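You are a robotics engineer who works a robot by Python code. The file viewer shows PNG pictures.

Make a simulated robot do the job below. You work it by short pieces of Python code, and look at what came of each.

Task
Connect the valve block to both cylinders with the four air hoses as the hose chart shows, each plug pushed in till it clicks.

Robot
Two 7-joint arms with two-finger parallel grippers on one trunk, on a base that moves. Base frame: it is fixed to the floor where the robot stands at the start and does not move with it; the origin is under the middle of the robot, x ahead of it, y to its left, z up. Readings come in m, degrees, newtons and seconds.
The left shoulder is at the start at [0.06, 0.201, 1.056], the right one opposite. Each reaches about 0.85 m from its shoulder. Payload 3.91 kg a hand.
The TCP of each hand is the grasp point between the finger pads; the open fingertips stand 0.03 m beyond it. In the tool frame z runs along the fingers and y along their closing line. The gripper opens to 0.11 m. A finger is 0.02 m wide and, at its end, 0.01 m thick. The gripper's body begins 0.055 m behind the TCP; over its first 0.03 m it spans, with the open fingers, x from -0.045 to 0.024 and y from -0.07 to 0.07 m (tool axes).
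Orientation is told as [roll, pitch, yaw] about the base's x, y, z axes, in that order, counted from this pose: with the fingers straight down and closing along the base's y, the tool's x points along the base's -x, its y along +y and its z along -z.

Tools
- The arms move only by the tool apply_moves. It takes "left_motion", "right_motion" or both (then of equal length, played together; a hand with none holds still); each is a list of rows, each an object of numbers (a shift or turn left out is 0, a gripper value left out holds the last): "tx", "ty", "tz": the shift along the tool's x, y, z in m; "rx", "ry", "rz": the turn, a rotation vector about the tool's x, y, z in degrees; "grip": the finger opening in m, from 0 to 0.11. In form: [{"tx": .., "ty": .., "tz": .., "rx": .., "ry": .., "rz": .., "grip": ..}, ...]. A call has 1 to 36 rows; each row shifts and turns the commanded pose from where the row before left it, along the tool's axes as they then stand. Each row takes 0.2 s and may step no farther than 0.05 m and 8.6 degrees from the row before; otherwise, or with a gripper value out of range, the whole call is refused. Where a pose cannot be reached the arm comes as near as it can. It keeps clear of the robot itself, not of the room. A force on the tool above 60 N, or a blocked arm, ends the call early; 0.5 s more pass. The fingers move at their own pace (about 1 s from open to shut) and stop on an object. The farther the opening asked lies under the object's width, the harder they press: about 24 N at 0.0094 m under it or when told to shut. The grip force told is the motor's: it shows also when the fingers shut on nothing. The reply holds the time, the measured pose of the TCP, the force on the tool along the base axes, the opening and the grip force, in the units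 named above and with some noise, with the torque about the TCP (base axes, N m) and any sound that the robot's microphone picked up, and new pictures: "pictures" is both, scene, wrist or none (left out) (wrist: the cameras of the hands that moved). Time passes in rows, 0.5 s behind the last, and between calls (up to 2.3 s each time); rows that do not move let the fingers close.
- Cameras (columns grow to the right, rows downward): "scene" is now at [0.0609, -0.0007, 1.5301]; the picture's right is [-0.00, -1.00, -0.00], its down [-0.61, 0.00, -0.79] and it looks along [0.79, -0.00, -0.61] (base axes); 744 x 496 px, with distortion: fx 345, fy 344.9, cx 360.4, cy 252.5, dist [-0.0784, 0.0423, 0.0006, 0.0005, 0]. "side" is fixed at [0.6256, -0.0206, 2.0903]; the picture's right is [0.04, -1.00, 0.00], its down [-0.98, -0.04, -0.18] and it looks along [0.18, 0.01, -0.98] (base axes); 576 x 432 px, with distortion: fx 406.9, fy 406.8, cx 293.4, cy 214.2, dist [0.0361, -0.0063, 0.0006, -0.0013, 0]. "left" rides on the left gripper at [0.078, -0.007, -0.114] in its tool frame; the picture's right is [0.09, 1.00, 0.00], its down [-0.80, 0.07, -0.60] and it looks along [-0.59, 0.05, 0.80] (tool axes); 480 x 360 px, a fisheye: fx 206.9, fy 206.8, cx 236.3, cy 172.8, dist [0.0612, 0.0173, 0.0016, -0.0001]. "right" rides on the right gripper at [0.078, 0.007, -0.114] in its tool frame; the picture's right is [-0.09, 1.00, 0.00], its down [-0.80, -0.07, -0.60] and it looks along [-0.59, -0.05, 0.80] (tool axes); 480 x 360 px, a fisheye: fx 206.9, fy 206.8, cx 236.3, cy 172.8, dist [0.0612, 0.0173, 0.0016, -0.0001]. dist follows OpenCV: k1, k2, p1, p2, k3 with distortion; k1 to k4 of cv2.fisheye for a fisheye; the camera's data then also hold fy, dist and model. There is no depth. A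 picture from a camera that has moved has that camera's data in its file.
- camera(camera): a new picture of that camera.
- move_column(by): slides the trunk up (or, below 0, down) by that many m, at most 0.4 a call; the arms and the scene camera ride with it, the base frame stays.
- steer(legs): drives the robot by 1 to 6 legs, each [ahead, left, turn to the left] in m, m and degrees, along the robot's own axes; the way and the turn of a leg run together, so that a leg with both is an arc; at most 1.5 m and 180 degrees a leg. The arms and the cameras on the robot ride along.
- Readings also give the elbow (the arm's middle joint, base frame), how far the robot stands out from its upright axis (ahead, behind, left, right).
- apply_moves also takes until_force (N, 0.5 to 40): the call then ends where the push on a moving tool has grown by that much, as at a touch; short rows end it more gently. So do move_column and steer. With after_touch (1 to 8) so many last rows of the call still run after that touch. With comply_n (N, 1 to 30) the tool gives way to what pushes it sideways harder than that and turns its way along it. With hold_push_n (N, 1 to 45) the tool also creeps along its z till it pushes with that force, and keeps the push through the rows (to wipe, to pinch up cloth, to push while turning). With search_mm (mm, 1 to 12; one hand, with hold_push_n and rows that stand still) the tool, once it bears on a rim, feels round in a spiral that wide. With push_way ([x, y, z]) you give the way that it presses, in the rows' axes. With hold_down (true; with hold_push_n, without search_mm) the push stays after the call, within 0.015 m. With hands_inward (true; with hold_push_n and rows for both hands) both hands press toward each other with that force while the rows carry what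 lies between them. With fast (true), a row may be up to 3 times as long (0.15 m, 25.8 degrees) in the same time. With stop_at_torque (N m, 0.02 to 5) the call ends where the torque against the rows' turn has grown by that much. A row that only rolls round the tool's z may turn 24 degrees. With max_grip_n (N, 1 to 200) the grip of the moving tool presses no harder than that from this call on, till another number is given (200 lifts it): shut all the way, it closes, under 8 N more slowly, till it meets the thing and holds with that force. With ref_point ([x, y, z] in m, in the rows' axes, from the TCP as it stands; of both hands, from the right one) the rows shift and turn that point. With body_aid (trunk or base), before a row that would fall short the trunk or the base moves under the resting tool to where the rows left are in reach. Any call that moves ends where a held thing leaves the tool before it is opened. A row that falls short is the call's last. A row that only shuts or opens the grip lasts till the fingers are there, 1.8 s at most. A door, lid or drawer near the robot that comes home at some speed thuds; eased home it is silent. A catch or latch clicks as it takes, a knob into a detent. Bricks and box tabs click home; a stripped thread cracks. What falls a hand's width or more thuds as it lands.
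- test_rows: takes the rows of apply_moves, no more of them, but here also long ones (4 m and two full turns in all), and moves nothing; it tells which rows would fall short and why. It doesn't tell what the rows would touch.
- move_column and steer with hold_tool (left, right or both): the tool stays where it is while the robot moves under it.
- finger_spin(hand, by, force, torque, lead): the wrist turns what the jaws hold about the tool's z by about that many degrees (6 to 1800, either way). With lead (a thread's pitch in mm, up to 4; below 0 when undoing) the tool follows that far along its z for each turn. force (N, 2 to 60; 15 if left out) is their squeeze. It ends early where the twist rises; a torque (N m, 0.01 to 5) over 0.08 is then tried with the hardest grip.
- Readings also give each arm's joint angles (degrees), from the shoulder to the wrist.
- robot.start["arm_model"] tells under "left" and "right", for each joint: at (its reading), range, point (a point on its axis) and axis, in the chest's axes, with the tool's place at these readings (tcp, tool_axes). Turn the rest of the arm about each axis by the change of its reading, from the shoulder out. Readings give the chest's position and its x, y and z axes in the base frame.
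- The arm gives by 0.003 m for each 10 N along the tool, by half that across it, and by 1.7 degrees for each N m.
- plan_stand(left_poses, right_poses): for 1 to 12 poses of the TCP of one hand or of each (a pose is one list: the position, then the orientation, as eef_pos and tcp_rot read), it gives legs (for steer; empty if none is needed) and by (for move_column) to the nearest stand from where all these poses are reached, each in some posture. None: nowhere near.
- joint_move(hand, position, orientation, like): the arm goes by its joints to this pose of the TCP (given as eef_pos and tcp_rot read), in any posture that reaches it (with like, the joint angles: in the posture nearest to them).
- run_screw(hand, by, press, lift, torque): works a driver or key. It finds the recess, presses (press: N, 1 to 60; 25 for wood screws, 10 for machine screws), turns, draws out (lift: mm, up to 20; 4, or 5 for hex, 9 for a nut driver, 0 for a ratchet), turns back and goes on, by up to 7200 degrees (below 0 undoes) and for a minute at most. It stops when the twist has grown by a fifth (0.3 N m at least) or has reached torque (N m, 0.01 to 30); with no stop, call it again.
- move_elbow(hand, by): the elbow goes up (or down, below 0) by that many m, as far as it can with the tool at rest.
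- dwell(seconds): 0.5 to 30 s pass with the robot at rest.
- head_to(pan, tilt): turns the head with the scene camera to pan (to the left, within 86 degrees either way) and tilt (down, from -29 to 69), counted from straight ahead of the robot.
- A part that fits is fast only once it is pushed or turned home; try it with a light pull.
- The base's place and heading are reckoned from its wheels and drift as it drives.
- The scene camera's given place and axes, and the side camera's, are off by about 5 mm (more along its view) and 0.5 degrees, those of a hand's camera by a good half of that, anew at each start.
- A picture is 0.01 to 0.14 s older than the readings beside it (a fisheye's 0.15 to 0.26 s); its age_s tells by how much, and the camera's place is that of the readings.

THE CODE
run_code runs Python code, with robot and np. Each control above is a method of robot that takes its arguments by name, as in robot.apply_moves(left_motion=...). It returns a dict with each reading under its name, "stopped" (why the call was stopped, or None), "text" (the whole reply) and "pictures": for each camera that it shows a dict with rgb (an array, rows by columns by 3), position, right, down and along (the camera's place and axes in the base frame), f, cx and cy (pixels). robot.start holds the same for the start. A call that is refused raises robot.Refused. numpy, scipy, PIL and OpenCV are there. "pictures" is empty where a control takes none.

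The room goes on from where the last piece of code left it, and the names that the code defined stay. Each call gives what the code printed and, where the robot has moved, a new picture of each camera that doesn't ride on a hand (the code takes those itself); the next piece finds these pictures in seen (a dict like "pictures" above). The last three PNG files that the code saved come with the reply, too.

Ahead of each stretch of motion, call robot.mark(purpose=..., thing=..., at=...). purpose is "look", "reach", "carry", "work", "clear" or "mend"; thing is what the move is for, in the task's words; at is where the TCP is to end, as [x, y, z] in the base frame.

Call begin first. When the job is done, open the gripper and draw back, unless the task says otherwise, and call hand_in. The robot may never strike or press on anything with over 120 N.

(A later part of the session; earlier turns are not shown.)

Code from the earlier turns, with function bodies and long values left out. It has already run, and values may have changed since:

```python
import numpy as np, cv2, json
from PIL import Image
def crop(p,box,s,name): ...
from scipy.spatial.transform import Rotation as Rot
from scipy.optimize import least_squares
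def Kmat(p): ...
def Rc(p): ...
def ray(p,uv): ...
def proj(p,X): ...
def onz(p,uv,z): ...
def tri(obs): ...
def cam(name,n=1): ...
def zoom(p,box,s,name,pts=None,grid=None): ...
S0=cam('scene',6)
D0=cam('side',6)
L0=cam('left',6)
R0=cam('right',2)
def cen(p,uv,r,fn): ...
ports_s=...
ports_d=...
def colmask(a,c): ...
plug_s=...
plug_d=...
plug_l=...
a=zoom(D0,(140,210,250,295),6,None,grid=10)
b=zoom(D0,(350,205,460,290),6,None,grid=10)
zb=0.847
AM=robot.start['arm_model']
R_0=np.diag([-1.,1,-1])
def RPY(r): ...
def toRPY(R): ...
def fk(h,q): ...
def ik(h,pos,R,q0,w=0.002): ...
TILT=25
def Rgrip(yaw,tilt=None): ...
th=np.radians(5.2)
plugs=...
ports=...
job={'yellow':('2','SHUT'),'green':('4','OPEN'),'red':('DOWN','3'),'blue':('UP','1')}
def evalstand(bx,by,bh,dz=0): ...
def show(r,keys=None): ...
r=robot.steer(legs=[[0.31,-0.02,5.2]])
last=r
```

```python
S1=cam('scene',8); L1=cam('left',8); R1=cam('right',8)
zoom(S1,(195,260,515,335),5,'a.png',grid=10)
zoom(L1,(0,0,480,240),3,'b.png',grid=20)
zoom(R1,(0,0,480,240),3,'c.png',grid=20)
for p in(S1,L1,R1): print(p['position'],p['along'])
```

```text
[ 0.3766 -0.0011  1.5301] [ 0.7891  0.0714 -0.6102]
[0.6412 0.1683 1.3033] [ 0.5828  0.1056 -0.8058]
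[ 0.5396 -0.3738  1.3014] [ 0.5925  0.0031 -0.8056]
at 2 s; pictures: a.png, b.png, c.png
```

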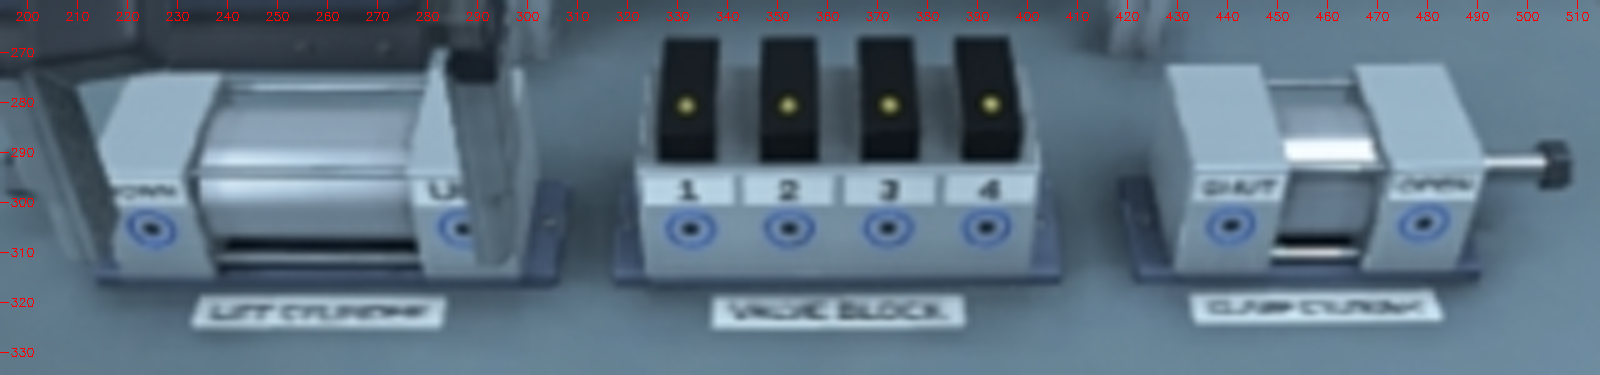

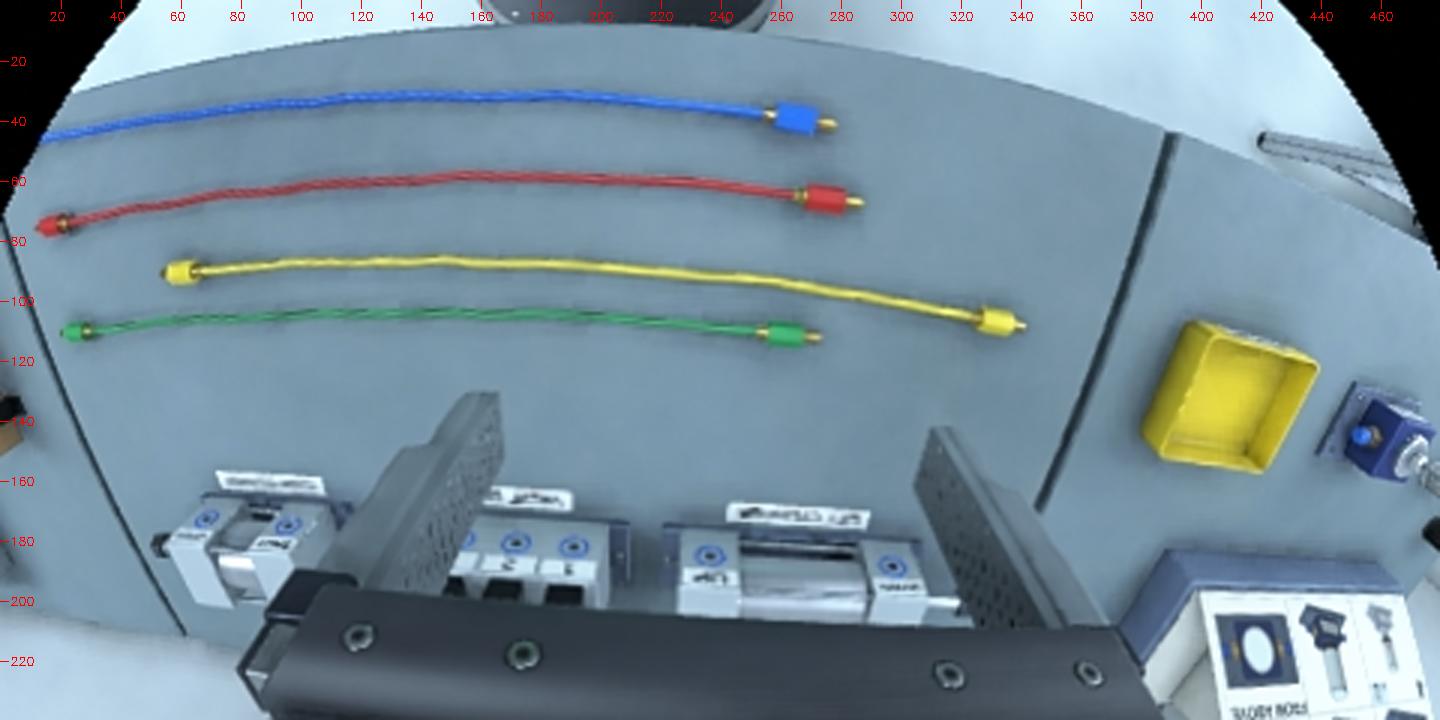

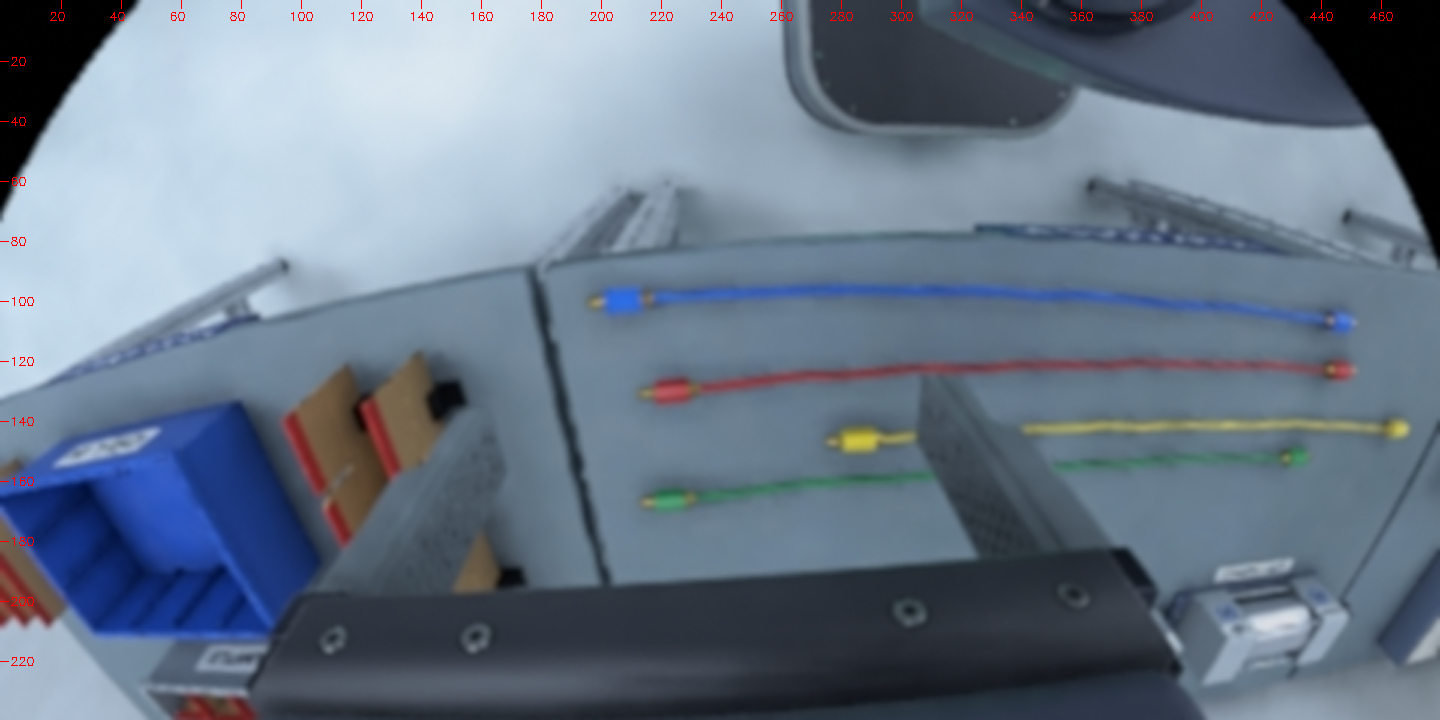

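```python
def refine_plug(p,uv,c,r=8):
    # centroid of the coloured body (opened mask removes the thin hose)
    s=6; u,v=int(round(uv[0])),int(round(uv[1])); R=r+6
    x0,y0=max(u-R,0),max(v-R,0)
    a=cv2.resize(p['rgb'][y0:v+R+1,x0:u+R+1],None,fx=s,fy=s,interpolation=cv2.INTER_CUBIC).astype(float)
    m=colmask(a,c)+{'blue':45,'red':20,'green':15,'yellow':30}[c]
    bg=np.median(m); cu,cv_=int((u-x0+.5)*s),int((v-y0+.5)*s); pk=np.median(m[cv_-s:cv_+s,cu-s:cu+s])
    b=(m>(bg+pk)/2).astype(np.uint8); dt=cv2.distanceTransform(b,cv2.DIST_L2,5); rr=dt[cv_-2*s:cv_+2*s,cu-2*s:cu+2*s].max()
    k=int(rr*0.78)*2+1; b=cv2.morphologyEx(b,cv2.MORPH_OPEN,cv2.getStructuringElement(cv2.MORPH_ELLIPSE,(k,k)))
    n,l=cv2.connectedComponents(b); yy,xx=np.nonzero(l==l[cv_,cu])
    return np.array([(xx.mean()+.5)/s-.5+x0,(yy.mean()+.5)/s-.5+y0])
def refine_port(p,uv,r=2):
    s=8; u,v=int(round(uv[0])),int(round(uv[1])); R=r+3
    a=cv2.resize(p['rgb'][v-R:v+R+1,u-R:u+R+1],None,fx=s,fy=s,interpolation=cv2.INTER_CUBIC).astype(float)[...,1:].mean(2)
    yy,xx=np.mgrid[:a.shape[0],:a.shape[1]]; X=(xx+.5)/s-.5+u-R; Y=(yy+.5)/s-.5+v-R; c=np.array(uv,float)
    for i in range(4):
        m=np.hypot(X-c[0],Y-c[1])<r; w=np.maximum((a[m].min()*0.4+a[m].max()*0.6)-a,0)*m; c=np.array([(w*X).sum(),(w*Y).sum()])/w.sum()
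    return c
OBS=[] # (camname, stand, picture, pointname, uv, sigma)
def addobs(cn,st,p,d,sig=0.35,refine=True):
    out=[]
    for k,uv in d.items():
        if refine: uv=refine_plug(p,uv,k[:-1]) if k[-1] in 'LR' and k[0].islower() else refine_port(p,uv)
        OBS.append((cn,st,p,k,np.array(uv,float),sig)); out.append(uv)
    return out
addobs('scene',0,S0,ports_s); addobs('scene',0,S0,plug_s); addobs('side',0,D0,ports_d,0.6,False); addobs('side',0,D0,plug_d); addobs('left',0,L0,plug_l,0.5)
a=addobs('scene',1,S1,{'DOWN':(225,305.3),'1':(332.7,305.2),'2':(352.4,305.2),'3':(372.2,305),'4':(391.8,305),'SHUT':(440.8,304.4),'OPEN':(479.3,304)})
a+=addobs('scene',1,S1,{'greenL':(258,379),'greenR':(555,375),'yellowL':(181,391),'yellowR':(491,396),'redL':(241,424),'redR':(570,419),'blueL':(247,451),'blueR':(605,460)})
b=addobs('left',1,L1,{'DOWN':(297,188),'UP':(236.2,184.7),'1':(190.7,181.7),'2':(171.7,180.3),'SHUT':(95.3,174.7),'OPEN':(68.3,172.3)})
b+=addobs('left',1,L1,{'blueL':(265,39),'redL':(274.5,66),'yellowL':(331.5,106.7),'greenL':(261.5,111),'yellowR':(59.5,90),'greenR':(24.5,110),'redR':(16.5,75)},0.5)
c=addobs('right',1,R1,{'blueR':(207,99.5),'redR':(223.5,129.7),'yellowR':(286,146),'greenR':(222.5,166.5),'blueL':(447,106.7),'redL':(446.5,123),'yellowL':(465.5,142.5),'greenL':(432,152)},0.5)
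def corr(p,x):
    q=dict(p); R=Rc(p); q['position']=p['position']+R@x[:3]; R=R@Rot.from_rotvec(x[3:]).as_matrix()
    q['right'],q['down'],q['along']=R.T; return q
CN=['scene','side','left','right']
def bundle(extra=None,verbose=True):
    names=sorted({o[3] for o in OBS}); pics={id(o[2]):(o[0],o[1],o[2]) for o in OBS}; pid=list(pics)
    X0=[]
    for n in names:
        ob=[(o[2],o[4]) for o in OBS if o[3]==n]; X0.append(tri(ob)[0])
    x0=np.r_[np.zeros(27+6*len(pid)),np.ravel(X0)]
    grp={i:[o for o in OBS if id(o[2])==i] for i in pid}
    def f(x,det=False):
        X=dict(zip(names,x[27+6*len(pid):].reshape(-1,3))); res=[]; D=[]
        for j,i in enumerate(pid):
            cn,st,p=pics[i]; k=CN.index(cn); e=x[27+6*j:33+6*j]; q=corr(p,x[6*k:6*k+6]+e)
            Y=np.array([X[o[3]] for o in grp[i]])
            if st==0: Y=Y@Rot.from_rotvec([0,0,x[26]]).as_matrix().T+np.r_[x[24:26],0]
            d=proj(q,Y)-np.array([o[4] for o in grp[i]]); res.append((d/np.array([[o[5]] for o in grp[i]])).ravel()); D.append((cn,st,{o[3]:np.round(dd,1).tolist() for o,dd in zip(grp[i],d)}))
            res.append(e/np.r_[[0.0004]*3,[0.001]*3])
        for k,cn in enumerate(CN): res.append(x[6*k:6*k+6]/(np.r_[.004,.004,.007,[0.007]*3]*(1 if k<2 else .55)))
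        res.append(x[24:27]/[.01,.01,.01])
        z=np.array([X[n][2] for n in names if n in plugs]); res.append((z-z.mean())/0.0004)
        z=np.array([X[n][2] for n in names if n in ports]); res.append((z-z.mean())/0.0005)
        if extra: res.append(extra(x,X))
        return (X,D) if det else np.concatenate(res)
    s=least_squares(f,x0,loss='soft_l1',x_scale=0.001); X,D=f(s.x,True)
    C={cn:s.x[6*k:6*k+6] for k,cn in enumerate(CN)}
    if verbose:
        sd=np.sqrt(np.diag(np.linalg.inv(s.jac.T@s.jac)))[27+6*len(pid):].reshape(-1,3)
        for d in D: print(d)
        for cn in CN: print(cn,C[cn][:3]*1000,np.degrees(C[cn][3:]))
        print('odo',s.x[24:27],'cost',s.cost)
        for n,e in zip(names,sd): print(n,X[n],e*1000)
    return X,C
X,C=bundle()
def toolpts(h,r,pts): return np.array(r[h+'_eef_pos'])+np.array(pts)@RPY(r[h+'_tcp_rot']).T
tips=[[sx*.01,sy*w,.03] for sx in(1,-1) for sy in(1,-1) for w in(.055,.065)]
i1=zoom(L1,(130,115,350,185),6,None,pts=proj(corr(L1,C['left']),toolpts('left',last,tips)),grid=10)
i2=zoom(R1,(130,115,350,185),6,None,pts=proj(corr(R1,C['right']),toolpts('right',last,tips)),grid=10)
Image.fromarray(np.vstack([i1,i2])).save('a.png')
zoom(L1,(240,25,350,125),10,'b.png',pts=b,grid=10)
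```

```text
('scene', 0, {'UP': [-0.0, 0.1], '1': [0.0, 0.1], '2': [-0.0, 0.1], '3': [-0.0, -0.0], '4': [0.0, -0.0], 'SHUT': [0.0, 0.1], 'OPEN': [-0.0, 0.0], 'blueL': [-0.1, 0.1], 'blueR': [0.1, 0.1], 'redL': [-0.1, -0.1], 'redR': [0.1, -0.3], 'greenL': [-0.1, -0.1], 'greenR': [0.1, -0.0], 'yellowR': [-0.0, -0.1]})
('side', 0, {'DOWN': [0.2, -0.1], 'UP': [-0.1, 0.0], '1': [-0.1, 0.2], '2': [0.0, 0.0], '3': [-0.2, 0.0], '4': [-0.5, -0.0], 'SHUT': [-0.3, 0.0], 'OPEN': [-0.3, 0.1], 'blueL': [-0.0, -0.2], 'blueR': [0.2, -0.1], 'redL': [-0.1, -0.0], 'redR': [0.2, 0.2], 'greenL': [-0.0, 0.1], 'greenR': [0.0, 0.1], 'yellowR': [-0.0, 0.1], 'yellowL': [0.1, -0.0]})
('left', 0, {'blueL': [0.1, 0.0], 'blueR': [0.5, 0.1], 'redL': [-0.1, -0.1], 'redR': [0.2, 0.1], 'greenR': [-0.4, 0.1], 'yellowL': [-0.3, -0.1]})
('scene', 1, {'DOWN': [-0.1, 0.1], '1': [-0.0, 0.0], '2': [0.0, 0.1], '3': [0.1, -0.0], '4': [0.1, 0.0], 'SHUT': [0.1, -0.0], 'OPEN': [0.0, -0.0], 'greenL': [0.2, -0.1], 'greenR': [-0.0, -0.1], 'yellowL': [-0.1, -0.1], 'yellowR': [0.1, -0.1], 'redL': [0.1, -0.1], 'redR': [-0.1, -0.0], 'blueL': [-0.0, 0.1], 'blueR': [-0.2, 0.2]})
('left', 1, {'DOWN': [-0.0, 0.1], 'UP': [-0.0, 0.0], '1': [-0.0, 0.2], '2': [-0.0, 0.1], 'SHUT': [-0.0, 0.1], 'OPEN': [-0.1, 0.1], 'blueL': [-0.1, 0.1], 'redL': [-0.0, -0.3], 'yellowL': [-0.0, -0.2], 'greenL': [0.1, -0.2], 'yellowR': [0.0, -0.2], 'greenR': [0.2, -0.2], 'redR': [0.3, -0.5]})
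('right', 1, {'blueR': [-0.1, 0.1], 'redR': [-0.1, -0.0], 'yellowR': [0.2, -0.0], 'greenR': [0.1, 0.0], 'blueL': [-0.9, -0.2], 'redL': [0.1, 0.1], 'yellowL': [0.1, 0.1], 'greenL': [0.4, 0.2]})
scene [ 2.5741 -1.6852 -1.8332] [0.3378 0.4882 0.0083]
side [-1.3999 -0.1996 -3.9586] [-0.1597  0.1266  0.0717]
left [-0.1355 -2.0693  2.124 ] [-0.1017  0.0905  0.2588]
right [ 0.5511  0.9425 -0.1584] [-0.1483  0.1231 -0.0182]
odo [-0.0012  0.0007 -0.0035] cost 11.361643586018008
1 [0.9796 0.1139 0.9001] [4.0342 2.3753 4.5269]
2 [0.9842 0.0642 0.9001] [4.0257 2.2558 4.5248]
3 [0.9892 0.0145 0.9001] [4.083  2.2406 4.5314]
4 [ 0.9938 -0.0352  0.9001] [4.0979 2.2208 4.5316]
DOWN [0.9535 0.3873 0.9001] [4.1283 3.7067 4.5337]
OPEN [ 1.015  -0.2587  0.9001] [4.1929 2.6418 4.5263]
SHUT [ 1.0056 -0.1594  0.9001] [4.1085 2.3371 4.5232]
UP [0.9687 0.2281 0.9001] [4.0863 2.829  4.5307]
blueL [0.6322 0.225  0.8606] [2.8024 2.5564 4.5133]
blueR [ 0.6699 -0.435   0.8606] [2.9287 3.0006 4.5201]
greenL [0.7824 0.2519 0.8604] [3.2242 2.7865 4.5198]
greenR [ 0.8461 -0.4048  0.8604] [3.4959 2.9753 4.5257]
redL [0.6798 0.2564 0.8604] [2.9237 2.7342 4.5105]
redR [ 0.7431 -0.4005  0.8605] [3.0938 2.8647 4.5205]
yellowL [0.7358 0.4088 0.8604] [3.2431 3.65   4.5231]
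yellowR [ 0.7848 -0.2476  0.8604] [3.1199 2.2379 4.5069]
at 2 s; pictures: a.png, b.png
```

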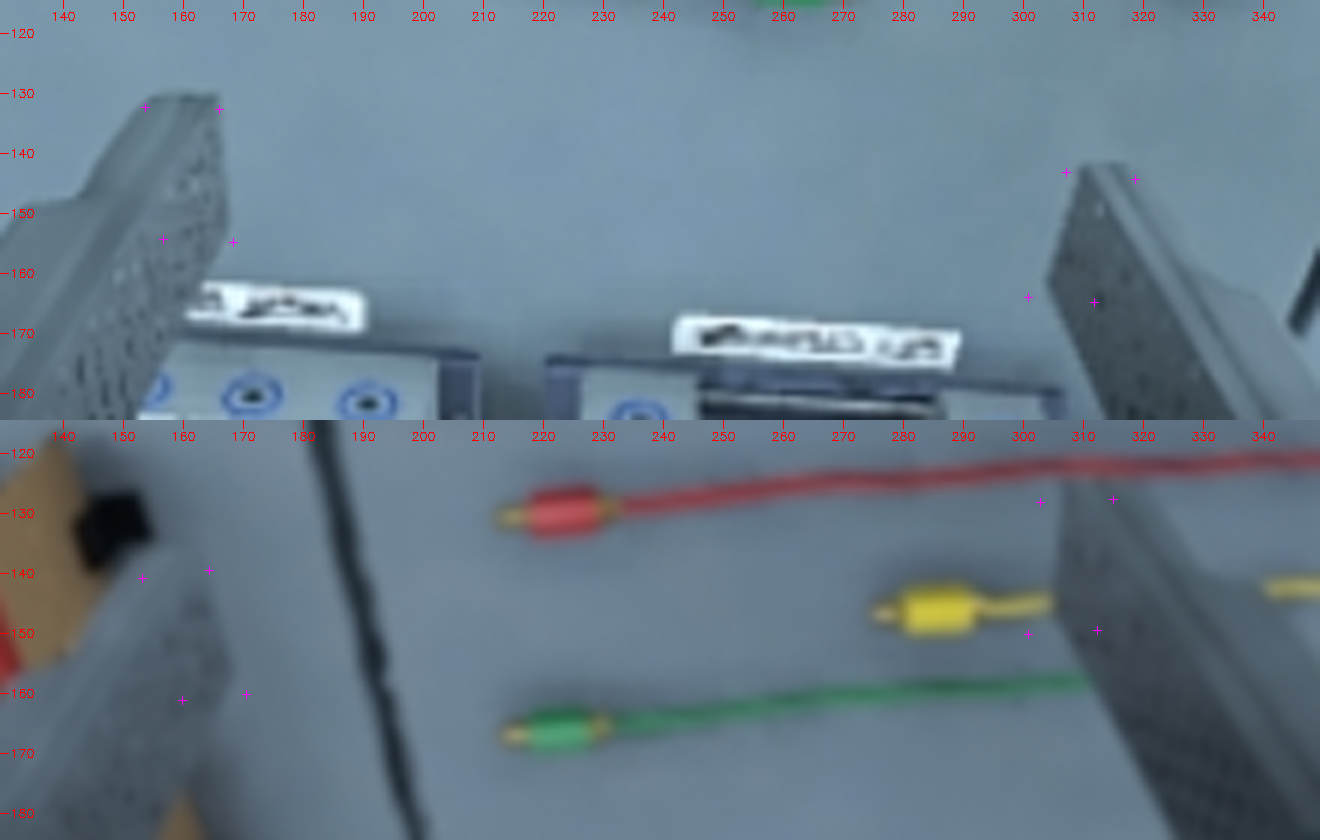

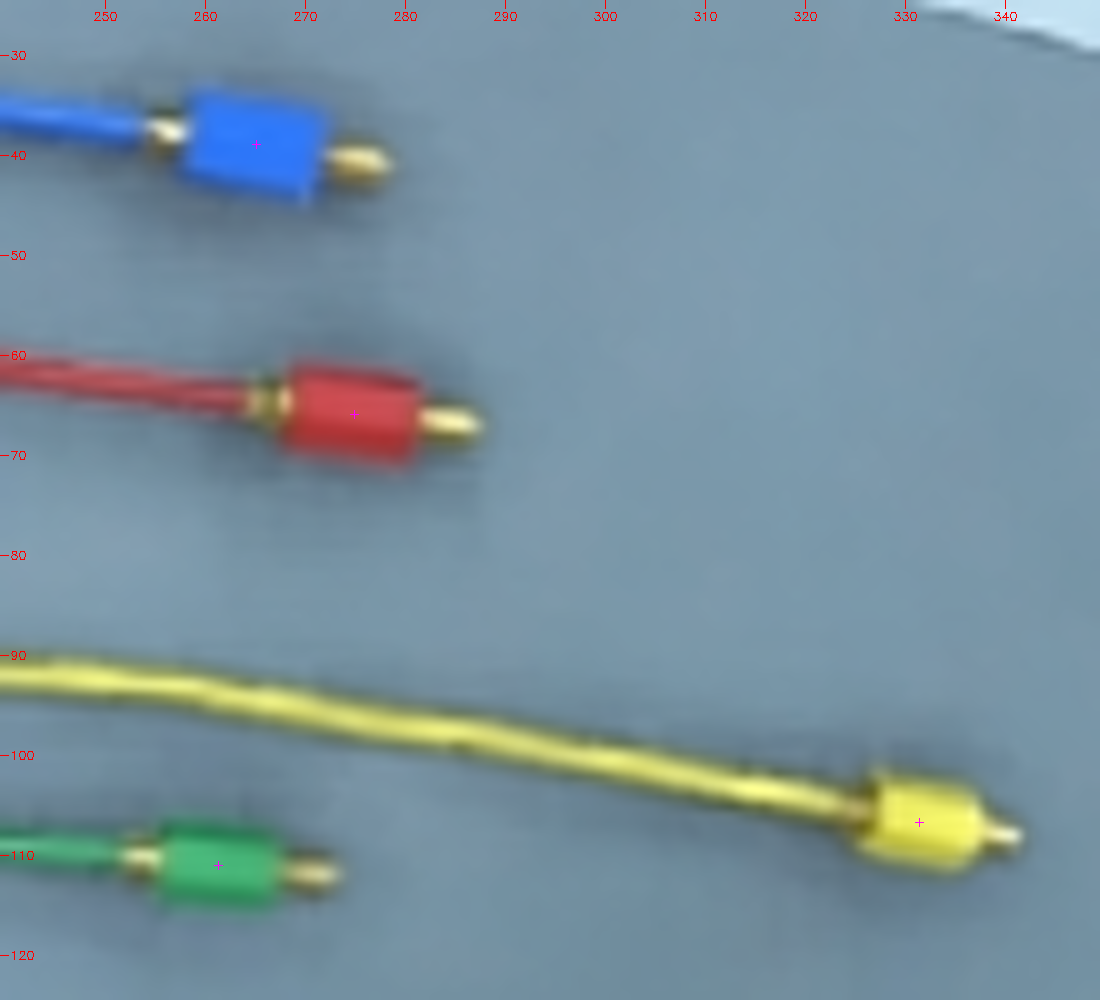

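```python
rs=[robot.camera(camera='left') for i in range(10)]
print([k for k in rs[0]]); print(np.std([r['pictures']['left']['position'] for r in rs],0)*1000,np.std([r['pictures']['left']['along'] for r in rs],0)*57.3)
if 'left_eef_pos' in rs[0]: print(np.std([r['left_eef_pos'] for r in rs],0)*1000,np.mean([r['left_eef_pos'] for r in rs],0),np.mean([r['left_tcp_rot'] for r in rs],0))
def camtool(p,h): # nominal camera in tool frame from a picture
    pass
P8=np.array([X[k] for k in ports]); d=P8[0]-P8[-1]; ROWYAW=np.degrees(np.arctan(-np.polyfit(P8[:,1],P8[:,0],1)[0])); print('row yaw',ROWYAW, P8[:,0]-np.polyval(np.polyfit(P8[:,1],P8[:,0],1),P8[:,1]))
Lc=corr(L1,C['left']); Rcc=corr(R1,C['right'])
for n,p,a,b in(('yL',Lc,(324.5,105.2),(341.5,108)),('rL',Lc,(264,64.3),(287.8,66.8)),('bL',Lc,(254,37.2),(278.5,41)),('gL',Lc,(251.5,110),(273.5,112)),('yR',Rcc,(296,145.6),(275,147))):
    A,B=onz(p,a,.8604),onz(p,b,.8604); print(n,A,B,np.linalg.norm(B-A),np.degrees(np.arctan2(*(B-A)[1::-1])))
print('body',np.linalg.norm(onz(Lc,(258.3,37.7),.866)-onz(Lc,(272,40),.866)),np.linalg.norm(onz(Lc,(265.8,34),.8604)-onz(Lc,(264,43.4),.8604)))
from scipy.interpolate import CubicSpline, PchipInterpolator
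from scipy.spatial.transform import Slerp, RotationSpline
CMD={h:(np.array(last[h+'_eef_pos']),RPY(last[h+'_tcp_rot'])) for h in('left','right')}
GR={'left':.11,'right':.11}
def torows(start,poses,grips=None):
    p,R=start; rows=[]
    for i,(q,Q) in enumerate(poses):
        t=R.T@(q-p); rv=Rot.from_matrix(R.T@Q).as_rotvec(degrees=True)
        row=dict(zip(('tx','ty','tz','rx','ry','rz'),map(float,np.r_[t,rv])))
        if grips is not None and grips[i] is not None: row['grip']=float(grips[i])
        rows.append(row); p,R=q,Q
    return rows
def ease(n,a=0.25,b=0.3):
    t=(np.arange(n)+.5)/n; v=np.minimum(1,np.minimum(t/a if a else 1,(1-t)/b if b else 1))+0.08; return np.cumsum(v)/v.sum()
def spline(keys,ts,s):
    # keys: list of (pos,R); smooth path through them at parameters s
    pos=PchipInterpolator(ts,np.array([k[0] for k in keys]))(s)
    e=np.array([toRPY(k[1]) for k in keys]); e=np.degrees(np.unwrap(np.radians(e),axis=0)); E=PchipInterpolator(ts,e)(s)
    return [(p,RPY(x)) for p,x in zip(pos,E)]
def stepmax(rows): return max(np.linalg.norm([r['tx'],r['ty'],r['tz']]) for r in rows),max(np.linalg.norm([r['rx'],r['ry'],r['rz']]) for r in rows)
def plan(K,n,ts=None,grips=None,a=.25,b=.3):
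    out={}; s=np.clip(ease(n,a,b),0,1)
    for h,keys in K.items():
        keys=[CMD[h]]+list(keys); t=np.linspace(0,1,len(keys)) if ts is None else (ts[h] if isinstance(ts,dict) else ts)
        poses=spline(keys,t,s); g=None
        if grips and h in grips: g=grips[h] if hasattr(grips[h],'__len__') else [grips[h]]*n
        out[h]=(poses,g)
    return out
def rowsof(PL): return {h+'_motion':torows(CMD[h],*v) for h,v in PL.items()}
def test(PL):
    R=rowsof(PL); print({k:np.round(stepmax(v),3) for k,v in R.items()}); print(robot.test_rows(**R)['text'])
def brief(r):
    print('t',r['t'],'stopped',r['stopped'])
    for h in('left','right'):
        p=np.array(r[h+'_eef_pos']); print(h,p,r[h+'_tcp_rot'],'err mm',np.round((p-CMD[h][0])*1000,1),'F',r[h+'_wrist_force'],'M',r[h+'_moment'],'open',r[h+'_opening'],r[h+'_grip_force'],'q',r[h+'_joint angles'])
    for l in r['text'].split('\n'):
        if not l.startswith(('left_','right_','t:','trunk','robot x','stands','chest','head')): print('  |',l)
def run(PL,**kw):
    global last
    r=robot.apply_moves(**rowsof(PL),**kw); last=r
    for h,v in PL.items():
        CMD[h]=v[0][-1] if not r['stopped'] else (np.array(r[h+'_eef_pos']),RPY(r[h+'_tcp_rot']))
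    brief(r); return r
def u(yaw): return np.array([np.cos(np.radians(yaw)),np.sin(np.radians(yaw)),0])
UPV=np.array([0,0,1.])
def tcp_for(c,yaw,back=0.0,low=0.0025):
    # TCP pose with the middle of the finger ends 'low' under the plug's axis and 'back' behind its middle
    R=Rgrip(yaw); return (np.array(c)-back*u(yaw)-low*UPV-0.03*R[:,2],R)
def shifted(P,d): return (P[0]+np.array(d),P[1])
gl=tcp_for(X['yellowL'],95); gr=tcp_for(X['yellowR'],-85)
K={}
for h,g in(('left',gl),('right',gr)):
    K[h]=[shifted(g,0.05*UPV)]
PL=plan(K,18,grips={'left':np.linspace(.105,.045,18),'right':np.linspace(.105,.045,18)}); test(PL)
```

```text
['stopped', 'text', 'taken', 'pictures']
[0. 0. 0.] [0. 0. 0.]
row yaw 5.441926783760989 [-0.     -0.      0.     -0.0001  0.0001  0.     -0.     -0.    ]
yL [0.737  0.3907 0.8604] [0.7325 0.4353 0.8604] 0.04483416913578489 95.77847114510936
rL [0.682  0.2339 0.8604] [0.6759 0.2831 0.8604] 0.04961860839366761 97.00215773203678
bL [0.6331 0.203  0.8604] [0.6298 0.2516 0.8604] 0.04870671990584827 93.90164258405785
gL [0.7846 0.2295 0.8604] [0.7796 0.2788 0.8604] 0.04962320274402224 95.8318504750755
yR [ 0.7823 -0.2225  0.8604] [ 0.7875 -0.2755  0.8604] 0.05316915217984974 -84.41211594438867
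body 0.02689304797969912 0.01880702507196688
{'left_motion': array([0.025, 6.926]), 'right_motion': array([0.025, 6.974])}
every row is in reach
at 2 s; pictures: scene, side
```

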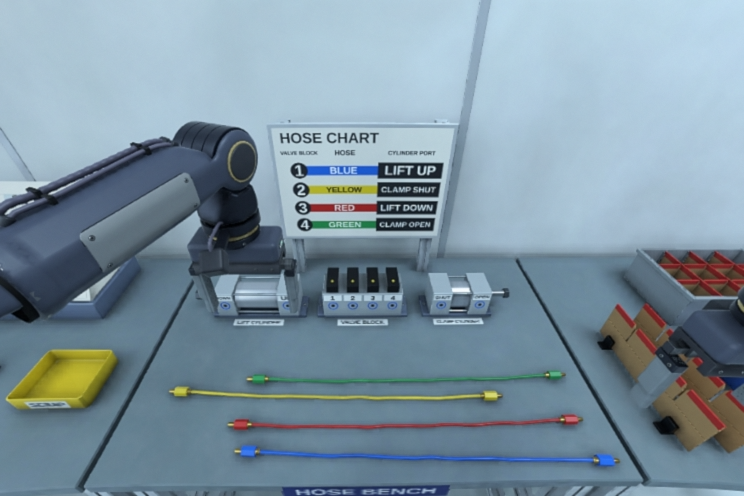

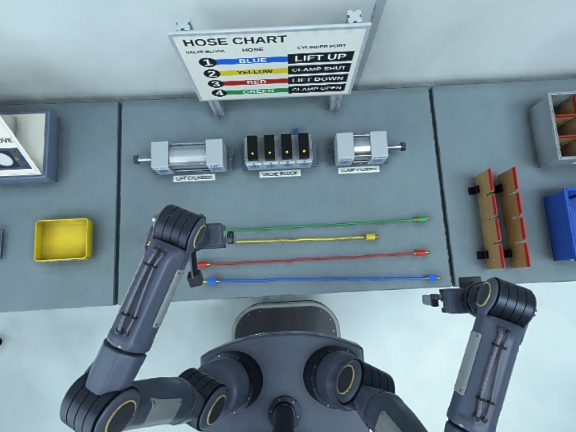

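```python
LOG=[]
def logcam(r,h,p):
    R=RPY(r[h+'_tcp_rot']); t=R.T@(p['position']-np.array(r[h+'_eef_pos'])); Q=R.T@Rc(p); LOG.append((h,t,Q))
    Rm=CMD[h][1]; print(h,'cam in tool (reading)',t*1000,' (cmd)',Rm.T@(p['position']-CMD[h][0])*1000, Rot.from_matrix(Q).as_rotvec(degrees=True),Rot.from_matrix(Rm.T@Rc(p)).as_rotvec(degrees=True))
logcam(robot.start,'left',L0); logcam(robot.start,'right',R0); logcam(last,'left',L1); logcam(last,'right',R1)
robot.mark(purpose='reach',thing='both plugs of the yellow hose',at=gl[0].tolist())
r=run(PL)
L2=cam('left',8); R2=cam('right',8); S2=cam('scene',4)
logcam(r,'left',L2); logcam(r,'right',R2)
def both(L,R,box=(150,60,330,220),s=4,name='a.png',pl=None,pr=None):
    Image.fromarray(np.hstack([zoom(L,box,s,None,pl,10),zoom(R,box,s,None,pr,10)])).save(name)
allp=np.array(list(X.values()))
both(L2,R2,(0,0,480,260),2,'a.png',proj(corr(L2,C['left']),allp),proj(corr(R2,C['right']),allp))
both(L2,R2,(180,70,300,190),6,'b.png',proj(corr(L2,C['left']),allp),proj(corr(R2,C['right']),allp))
```

```text
left cam in tool (reading) [  77.898    -6.0021 -113.3749]  (cmd) [ 381.2812   -3.0236 -111.4647] [-29.3378 -27.1405  81.8349] [-28.6349 -28.7398  86.9534]
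right cam in tool (reading) [  78.5884    5.8    -111.1264]  (cmd) [ 429.758    27.2414 -112.3027] [-27.7864 -30.2411  91.5422] [-26.5486 -31.9441  96.6808]
left cam in tool (reading) [  79.6271   -7.7102 -112.8095]  (cmd) [  79.6271   -7.7102 -112.8095] [-29.5275 -26.9769  81.8876] [-29.5275 -26.9769  81.8876]
right cam in tool (reading) [  79.1614    8.5666 -113.6472]  (cmd) [  79.1614    8.5666 -113.6472] [-27.5269 -30.1884  91.6089] [-27.5269 -30.1884  91.6089]
t 7.2 stopped None
left [0.7344 0.3975 0.936 ] [0.1, -25.3, 94.9] err mm [-2.5  1.3  0.9] F [0.3, -0.5, -0.3] M [0.0, -0.02, -0.03] open 0.0442 0.1 q [-12.9, 31.2, -26.0, 102.9, -43.5, 49.4, 110.2]
right [ 0.781  -0.2352  0.9379] [-0.1, -25.1, -85.1] err mm [-2.7 -0.2  2.8] F [-0.1, -0.5, 0.1] M [0.02, -0.02, 0.02] open 0.0453 0.1 q [12.3, 33.3, 23.8, 106.6, -62.7, 71.1, 137.2]
  | left joints allow a turn about the tool's z of: [290.0, -140.0]
  | right joints allow a turn about the tool's z of: [40.0, -310.0]
left cam in tool (reading) [  78.8443   -7.2983 -113.4923]  (cmd) [  77.7026   -4.9242 -113.2074] [-29.4471 -27.0592  81.8618] [-29.6984 -27.2877  81.9058]
right cam in tool (reading) [  78.0248    7.5673 -113.1998]  (cmd) [  77.0409    5.2989 -115.5984] [-27.538  -30.2896  91.4454] [-27.4951 -30.5041  91.4681]
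at 7 s; pictures: scene, side, a.png, b.png
```

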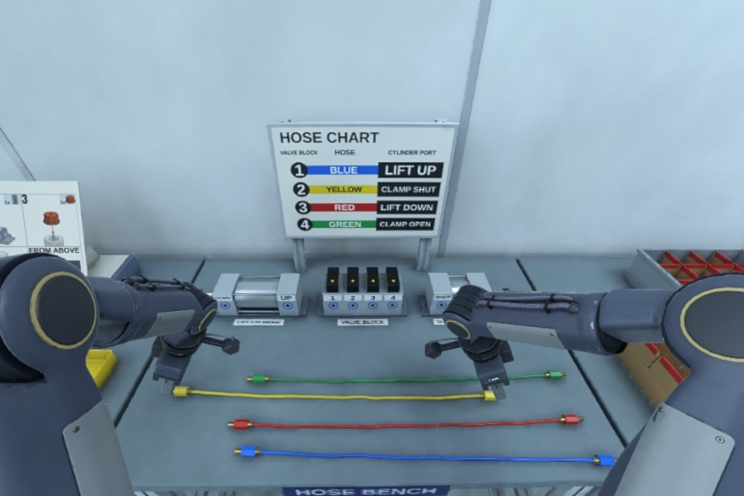

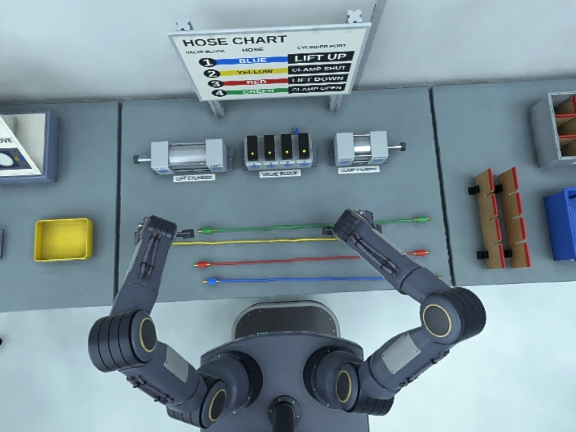

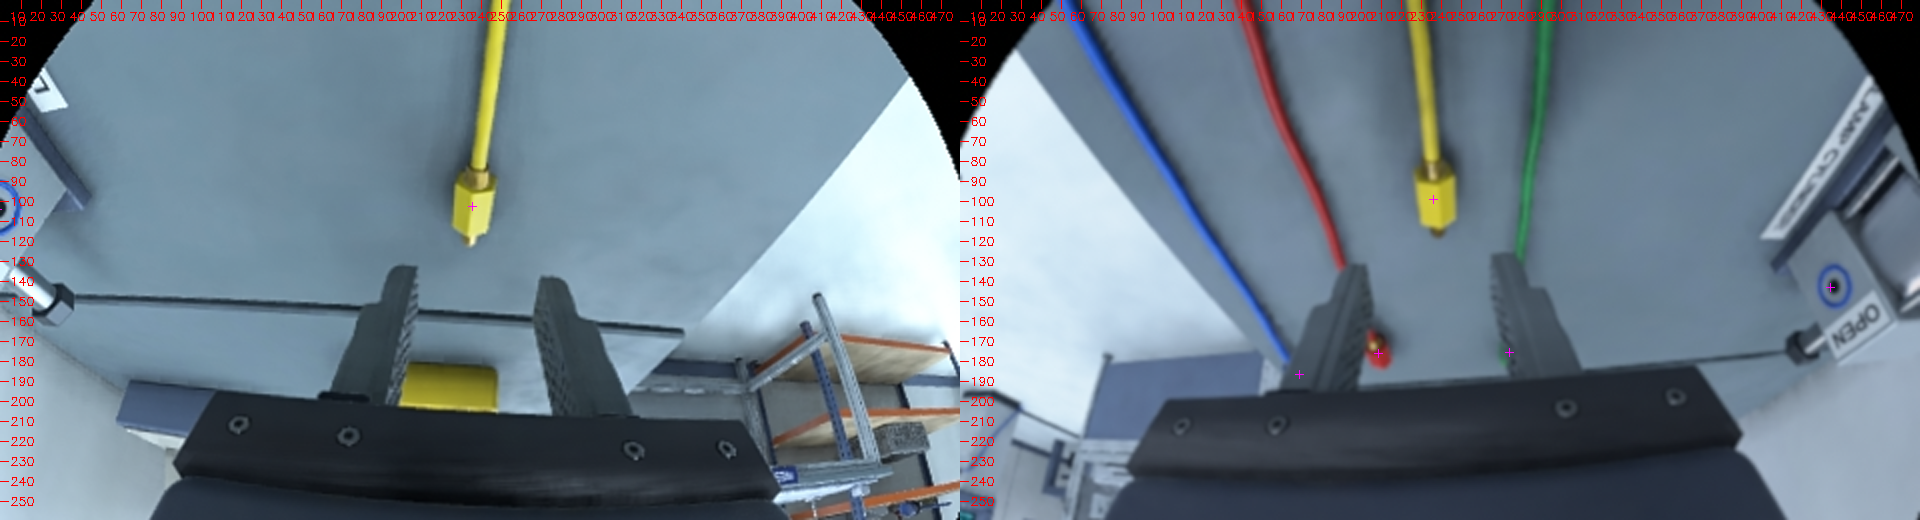

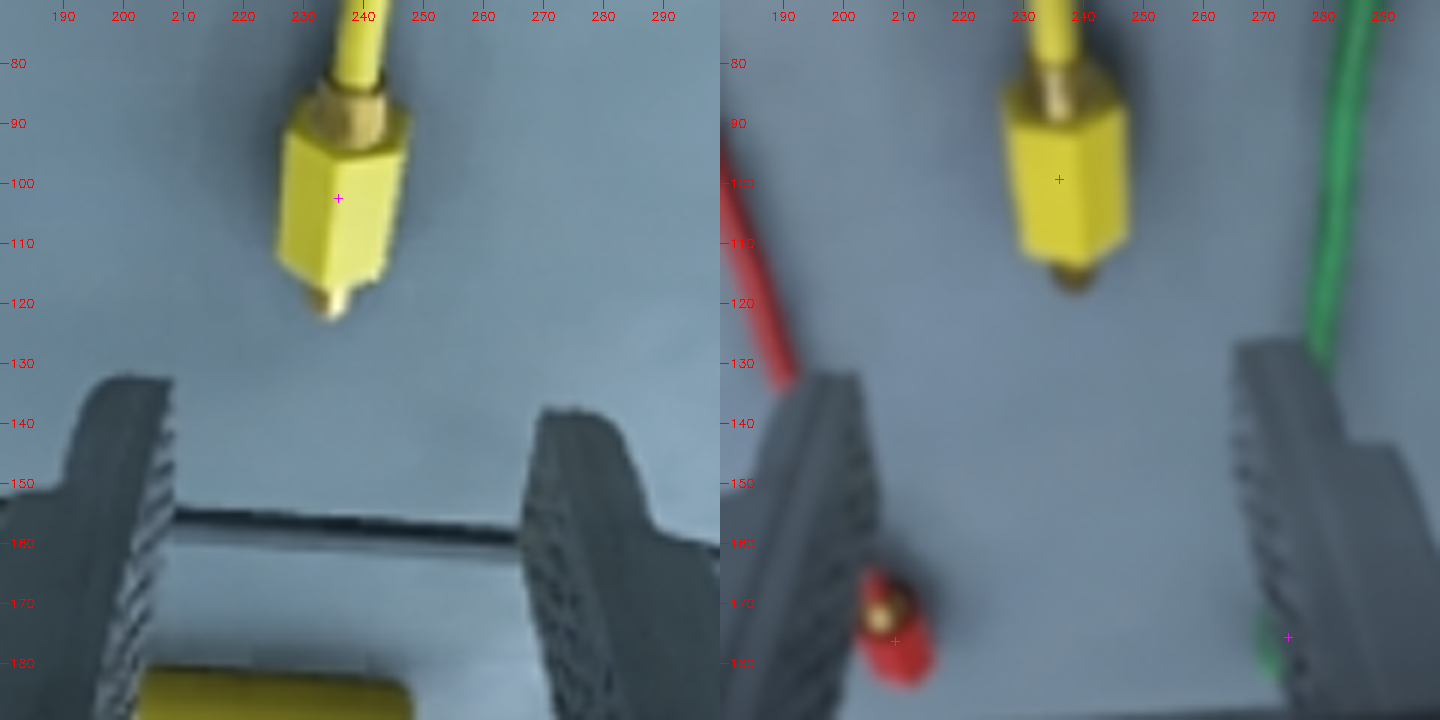

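```python
from scipy.ndimage import gaussian_filter
def rays_grid(p,box,ss):
    x0,y0,x1,y1=box
    xs=x0-.5+(np.arange((x1-x0)*ss)+.5)/ss; ys=y0-.5+(np.arange((y1-y0)*ss)+.5)/ss
    U,V=np.meshgrid(xs,ys); n=cv2.fisheye.undistortPoints(np.stack([U,V],-1).reshape(-1,1,2),Kmat(p),np.array(p['dist'],float))[:,0]
    d=np.c_[n,np.ones(len(n))]; return d/np.linalg.norm(d,axis=1,keepdims=True),U.shape
def hexverts(c,R,rad,L,roll):
    a=np.radians(roll+60*np.arange(6)); ring=np.stack([0*a,-rad*np.sin(a),rad*np.cos(a)],1)
    return np.array([(ring+[s*L/2,0,0])@R.T+c for s in(-1,1)])   # [rear/front][k], k=0 top, +k towards plug's right (-y)
def Rax(yaw,pitch): return Rot.from_euler('ZY',[yaw,-pitch],degrees=True).as_matrix()
a=zoom(L2,(215,75,260,130),16,None,grid=5); b=zoom(R2,(215,72,260,127),16,None,grid=5)
Image.fromarray(np.hstack([a,b])).save('a.png')
both(L2,R2,(190,120,290,170),8,'b.png')
Image.fromarray(np.hstack([zoom(R2,(415,120,460,165),12,None,grid=5),zoom(S2,(270,285,315,330),12,None,grid=5)])).save('c.png')
```

```text
at 7 s; pictures: a.png, b.png, c.png
```

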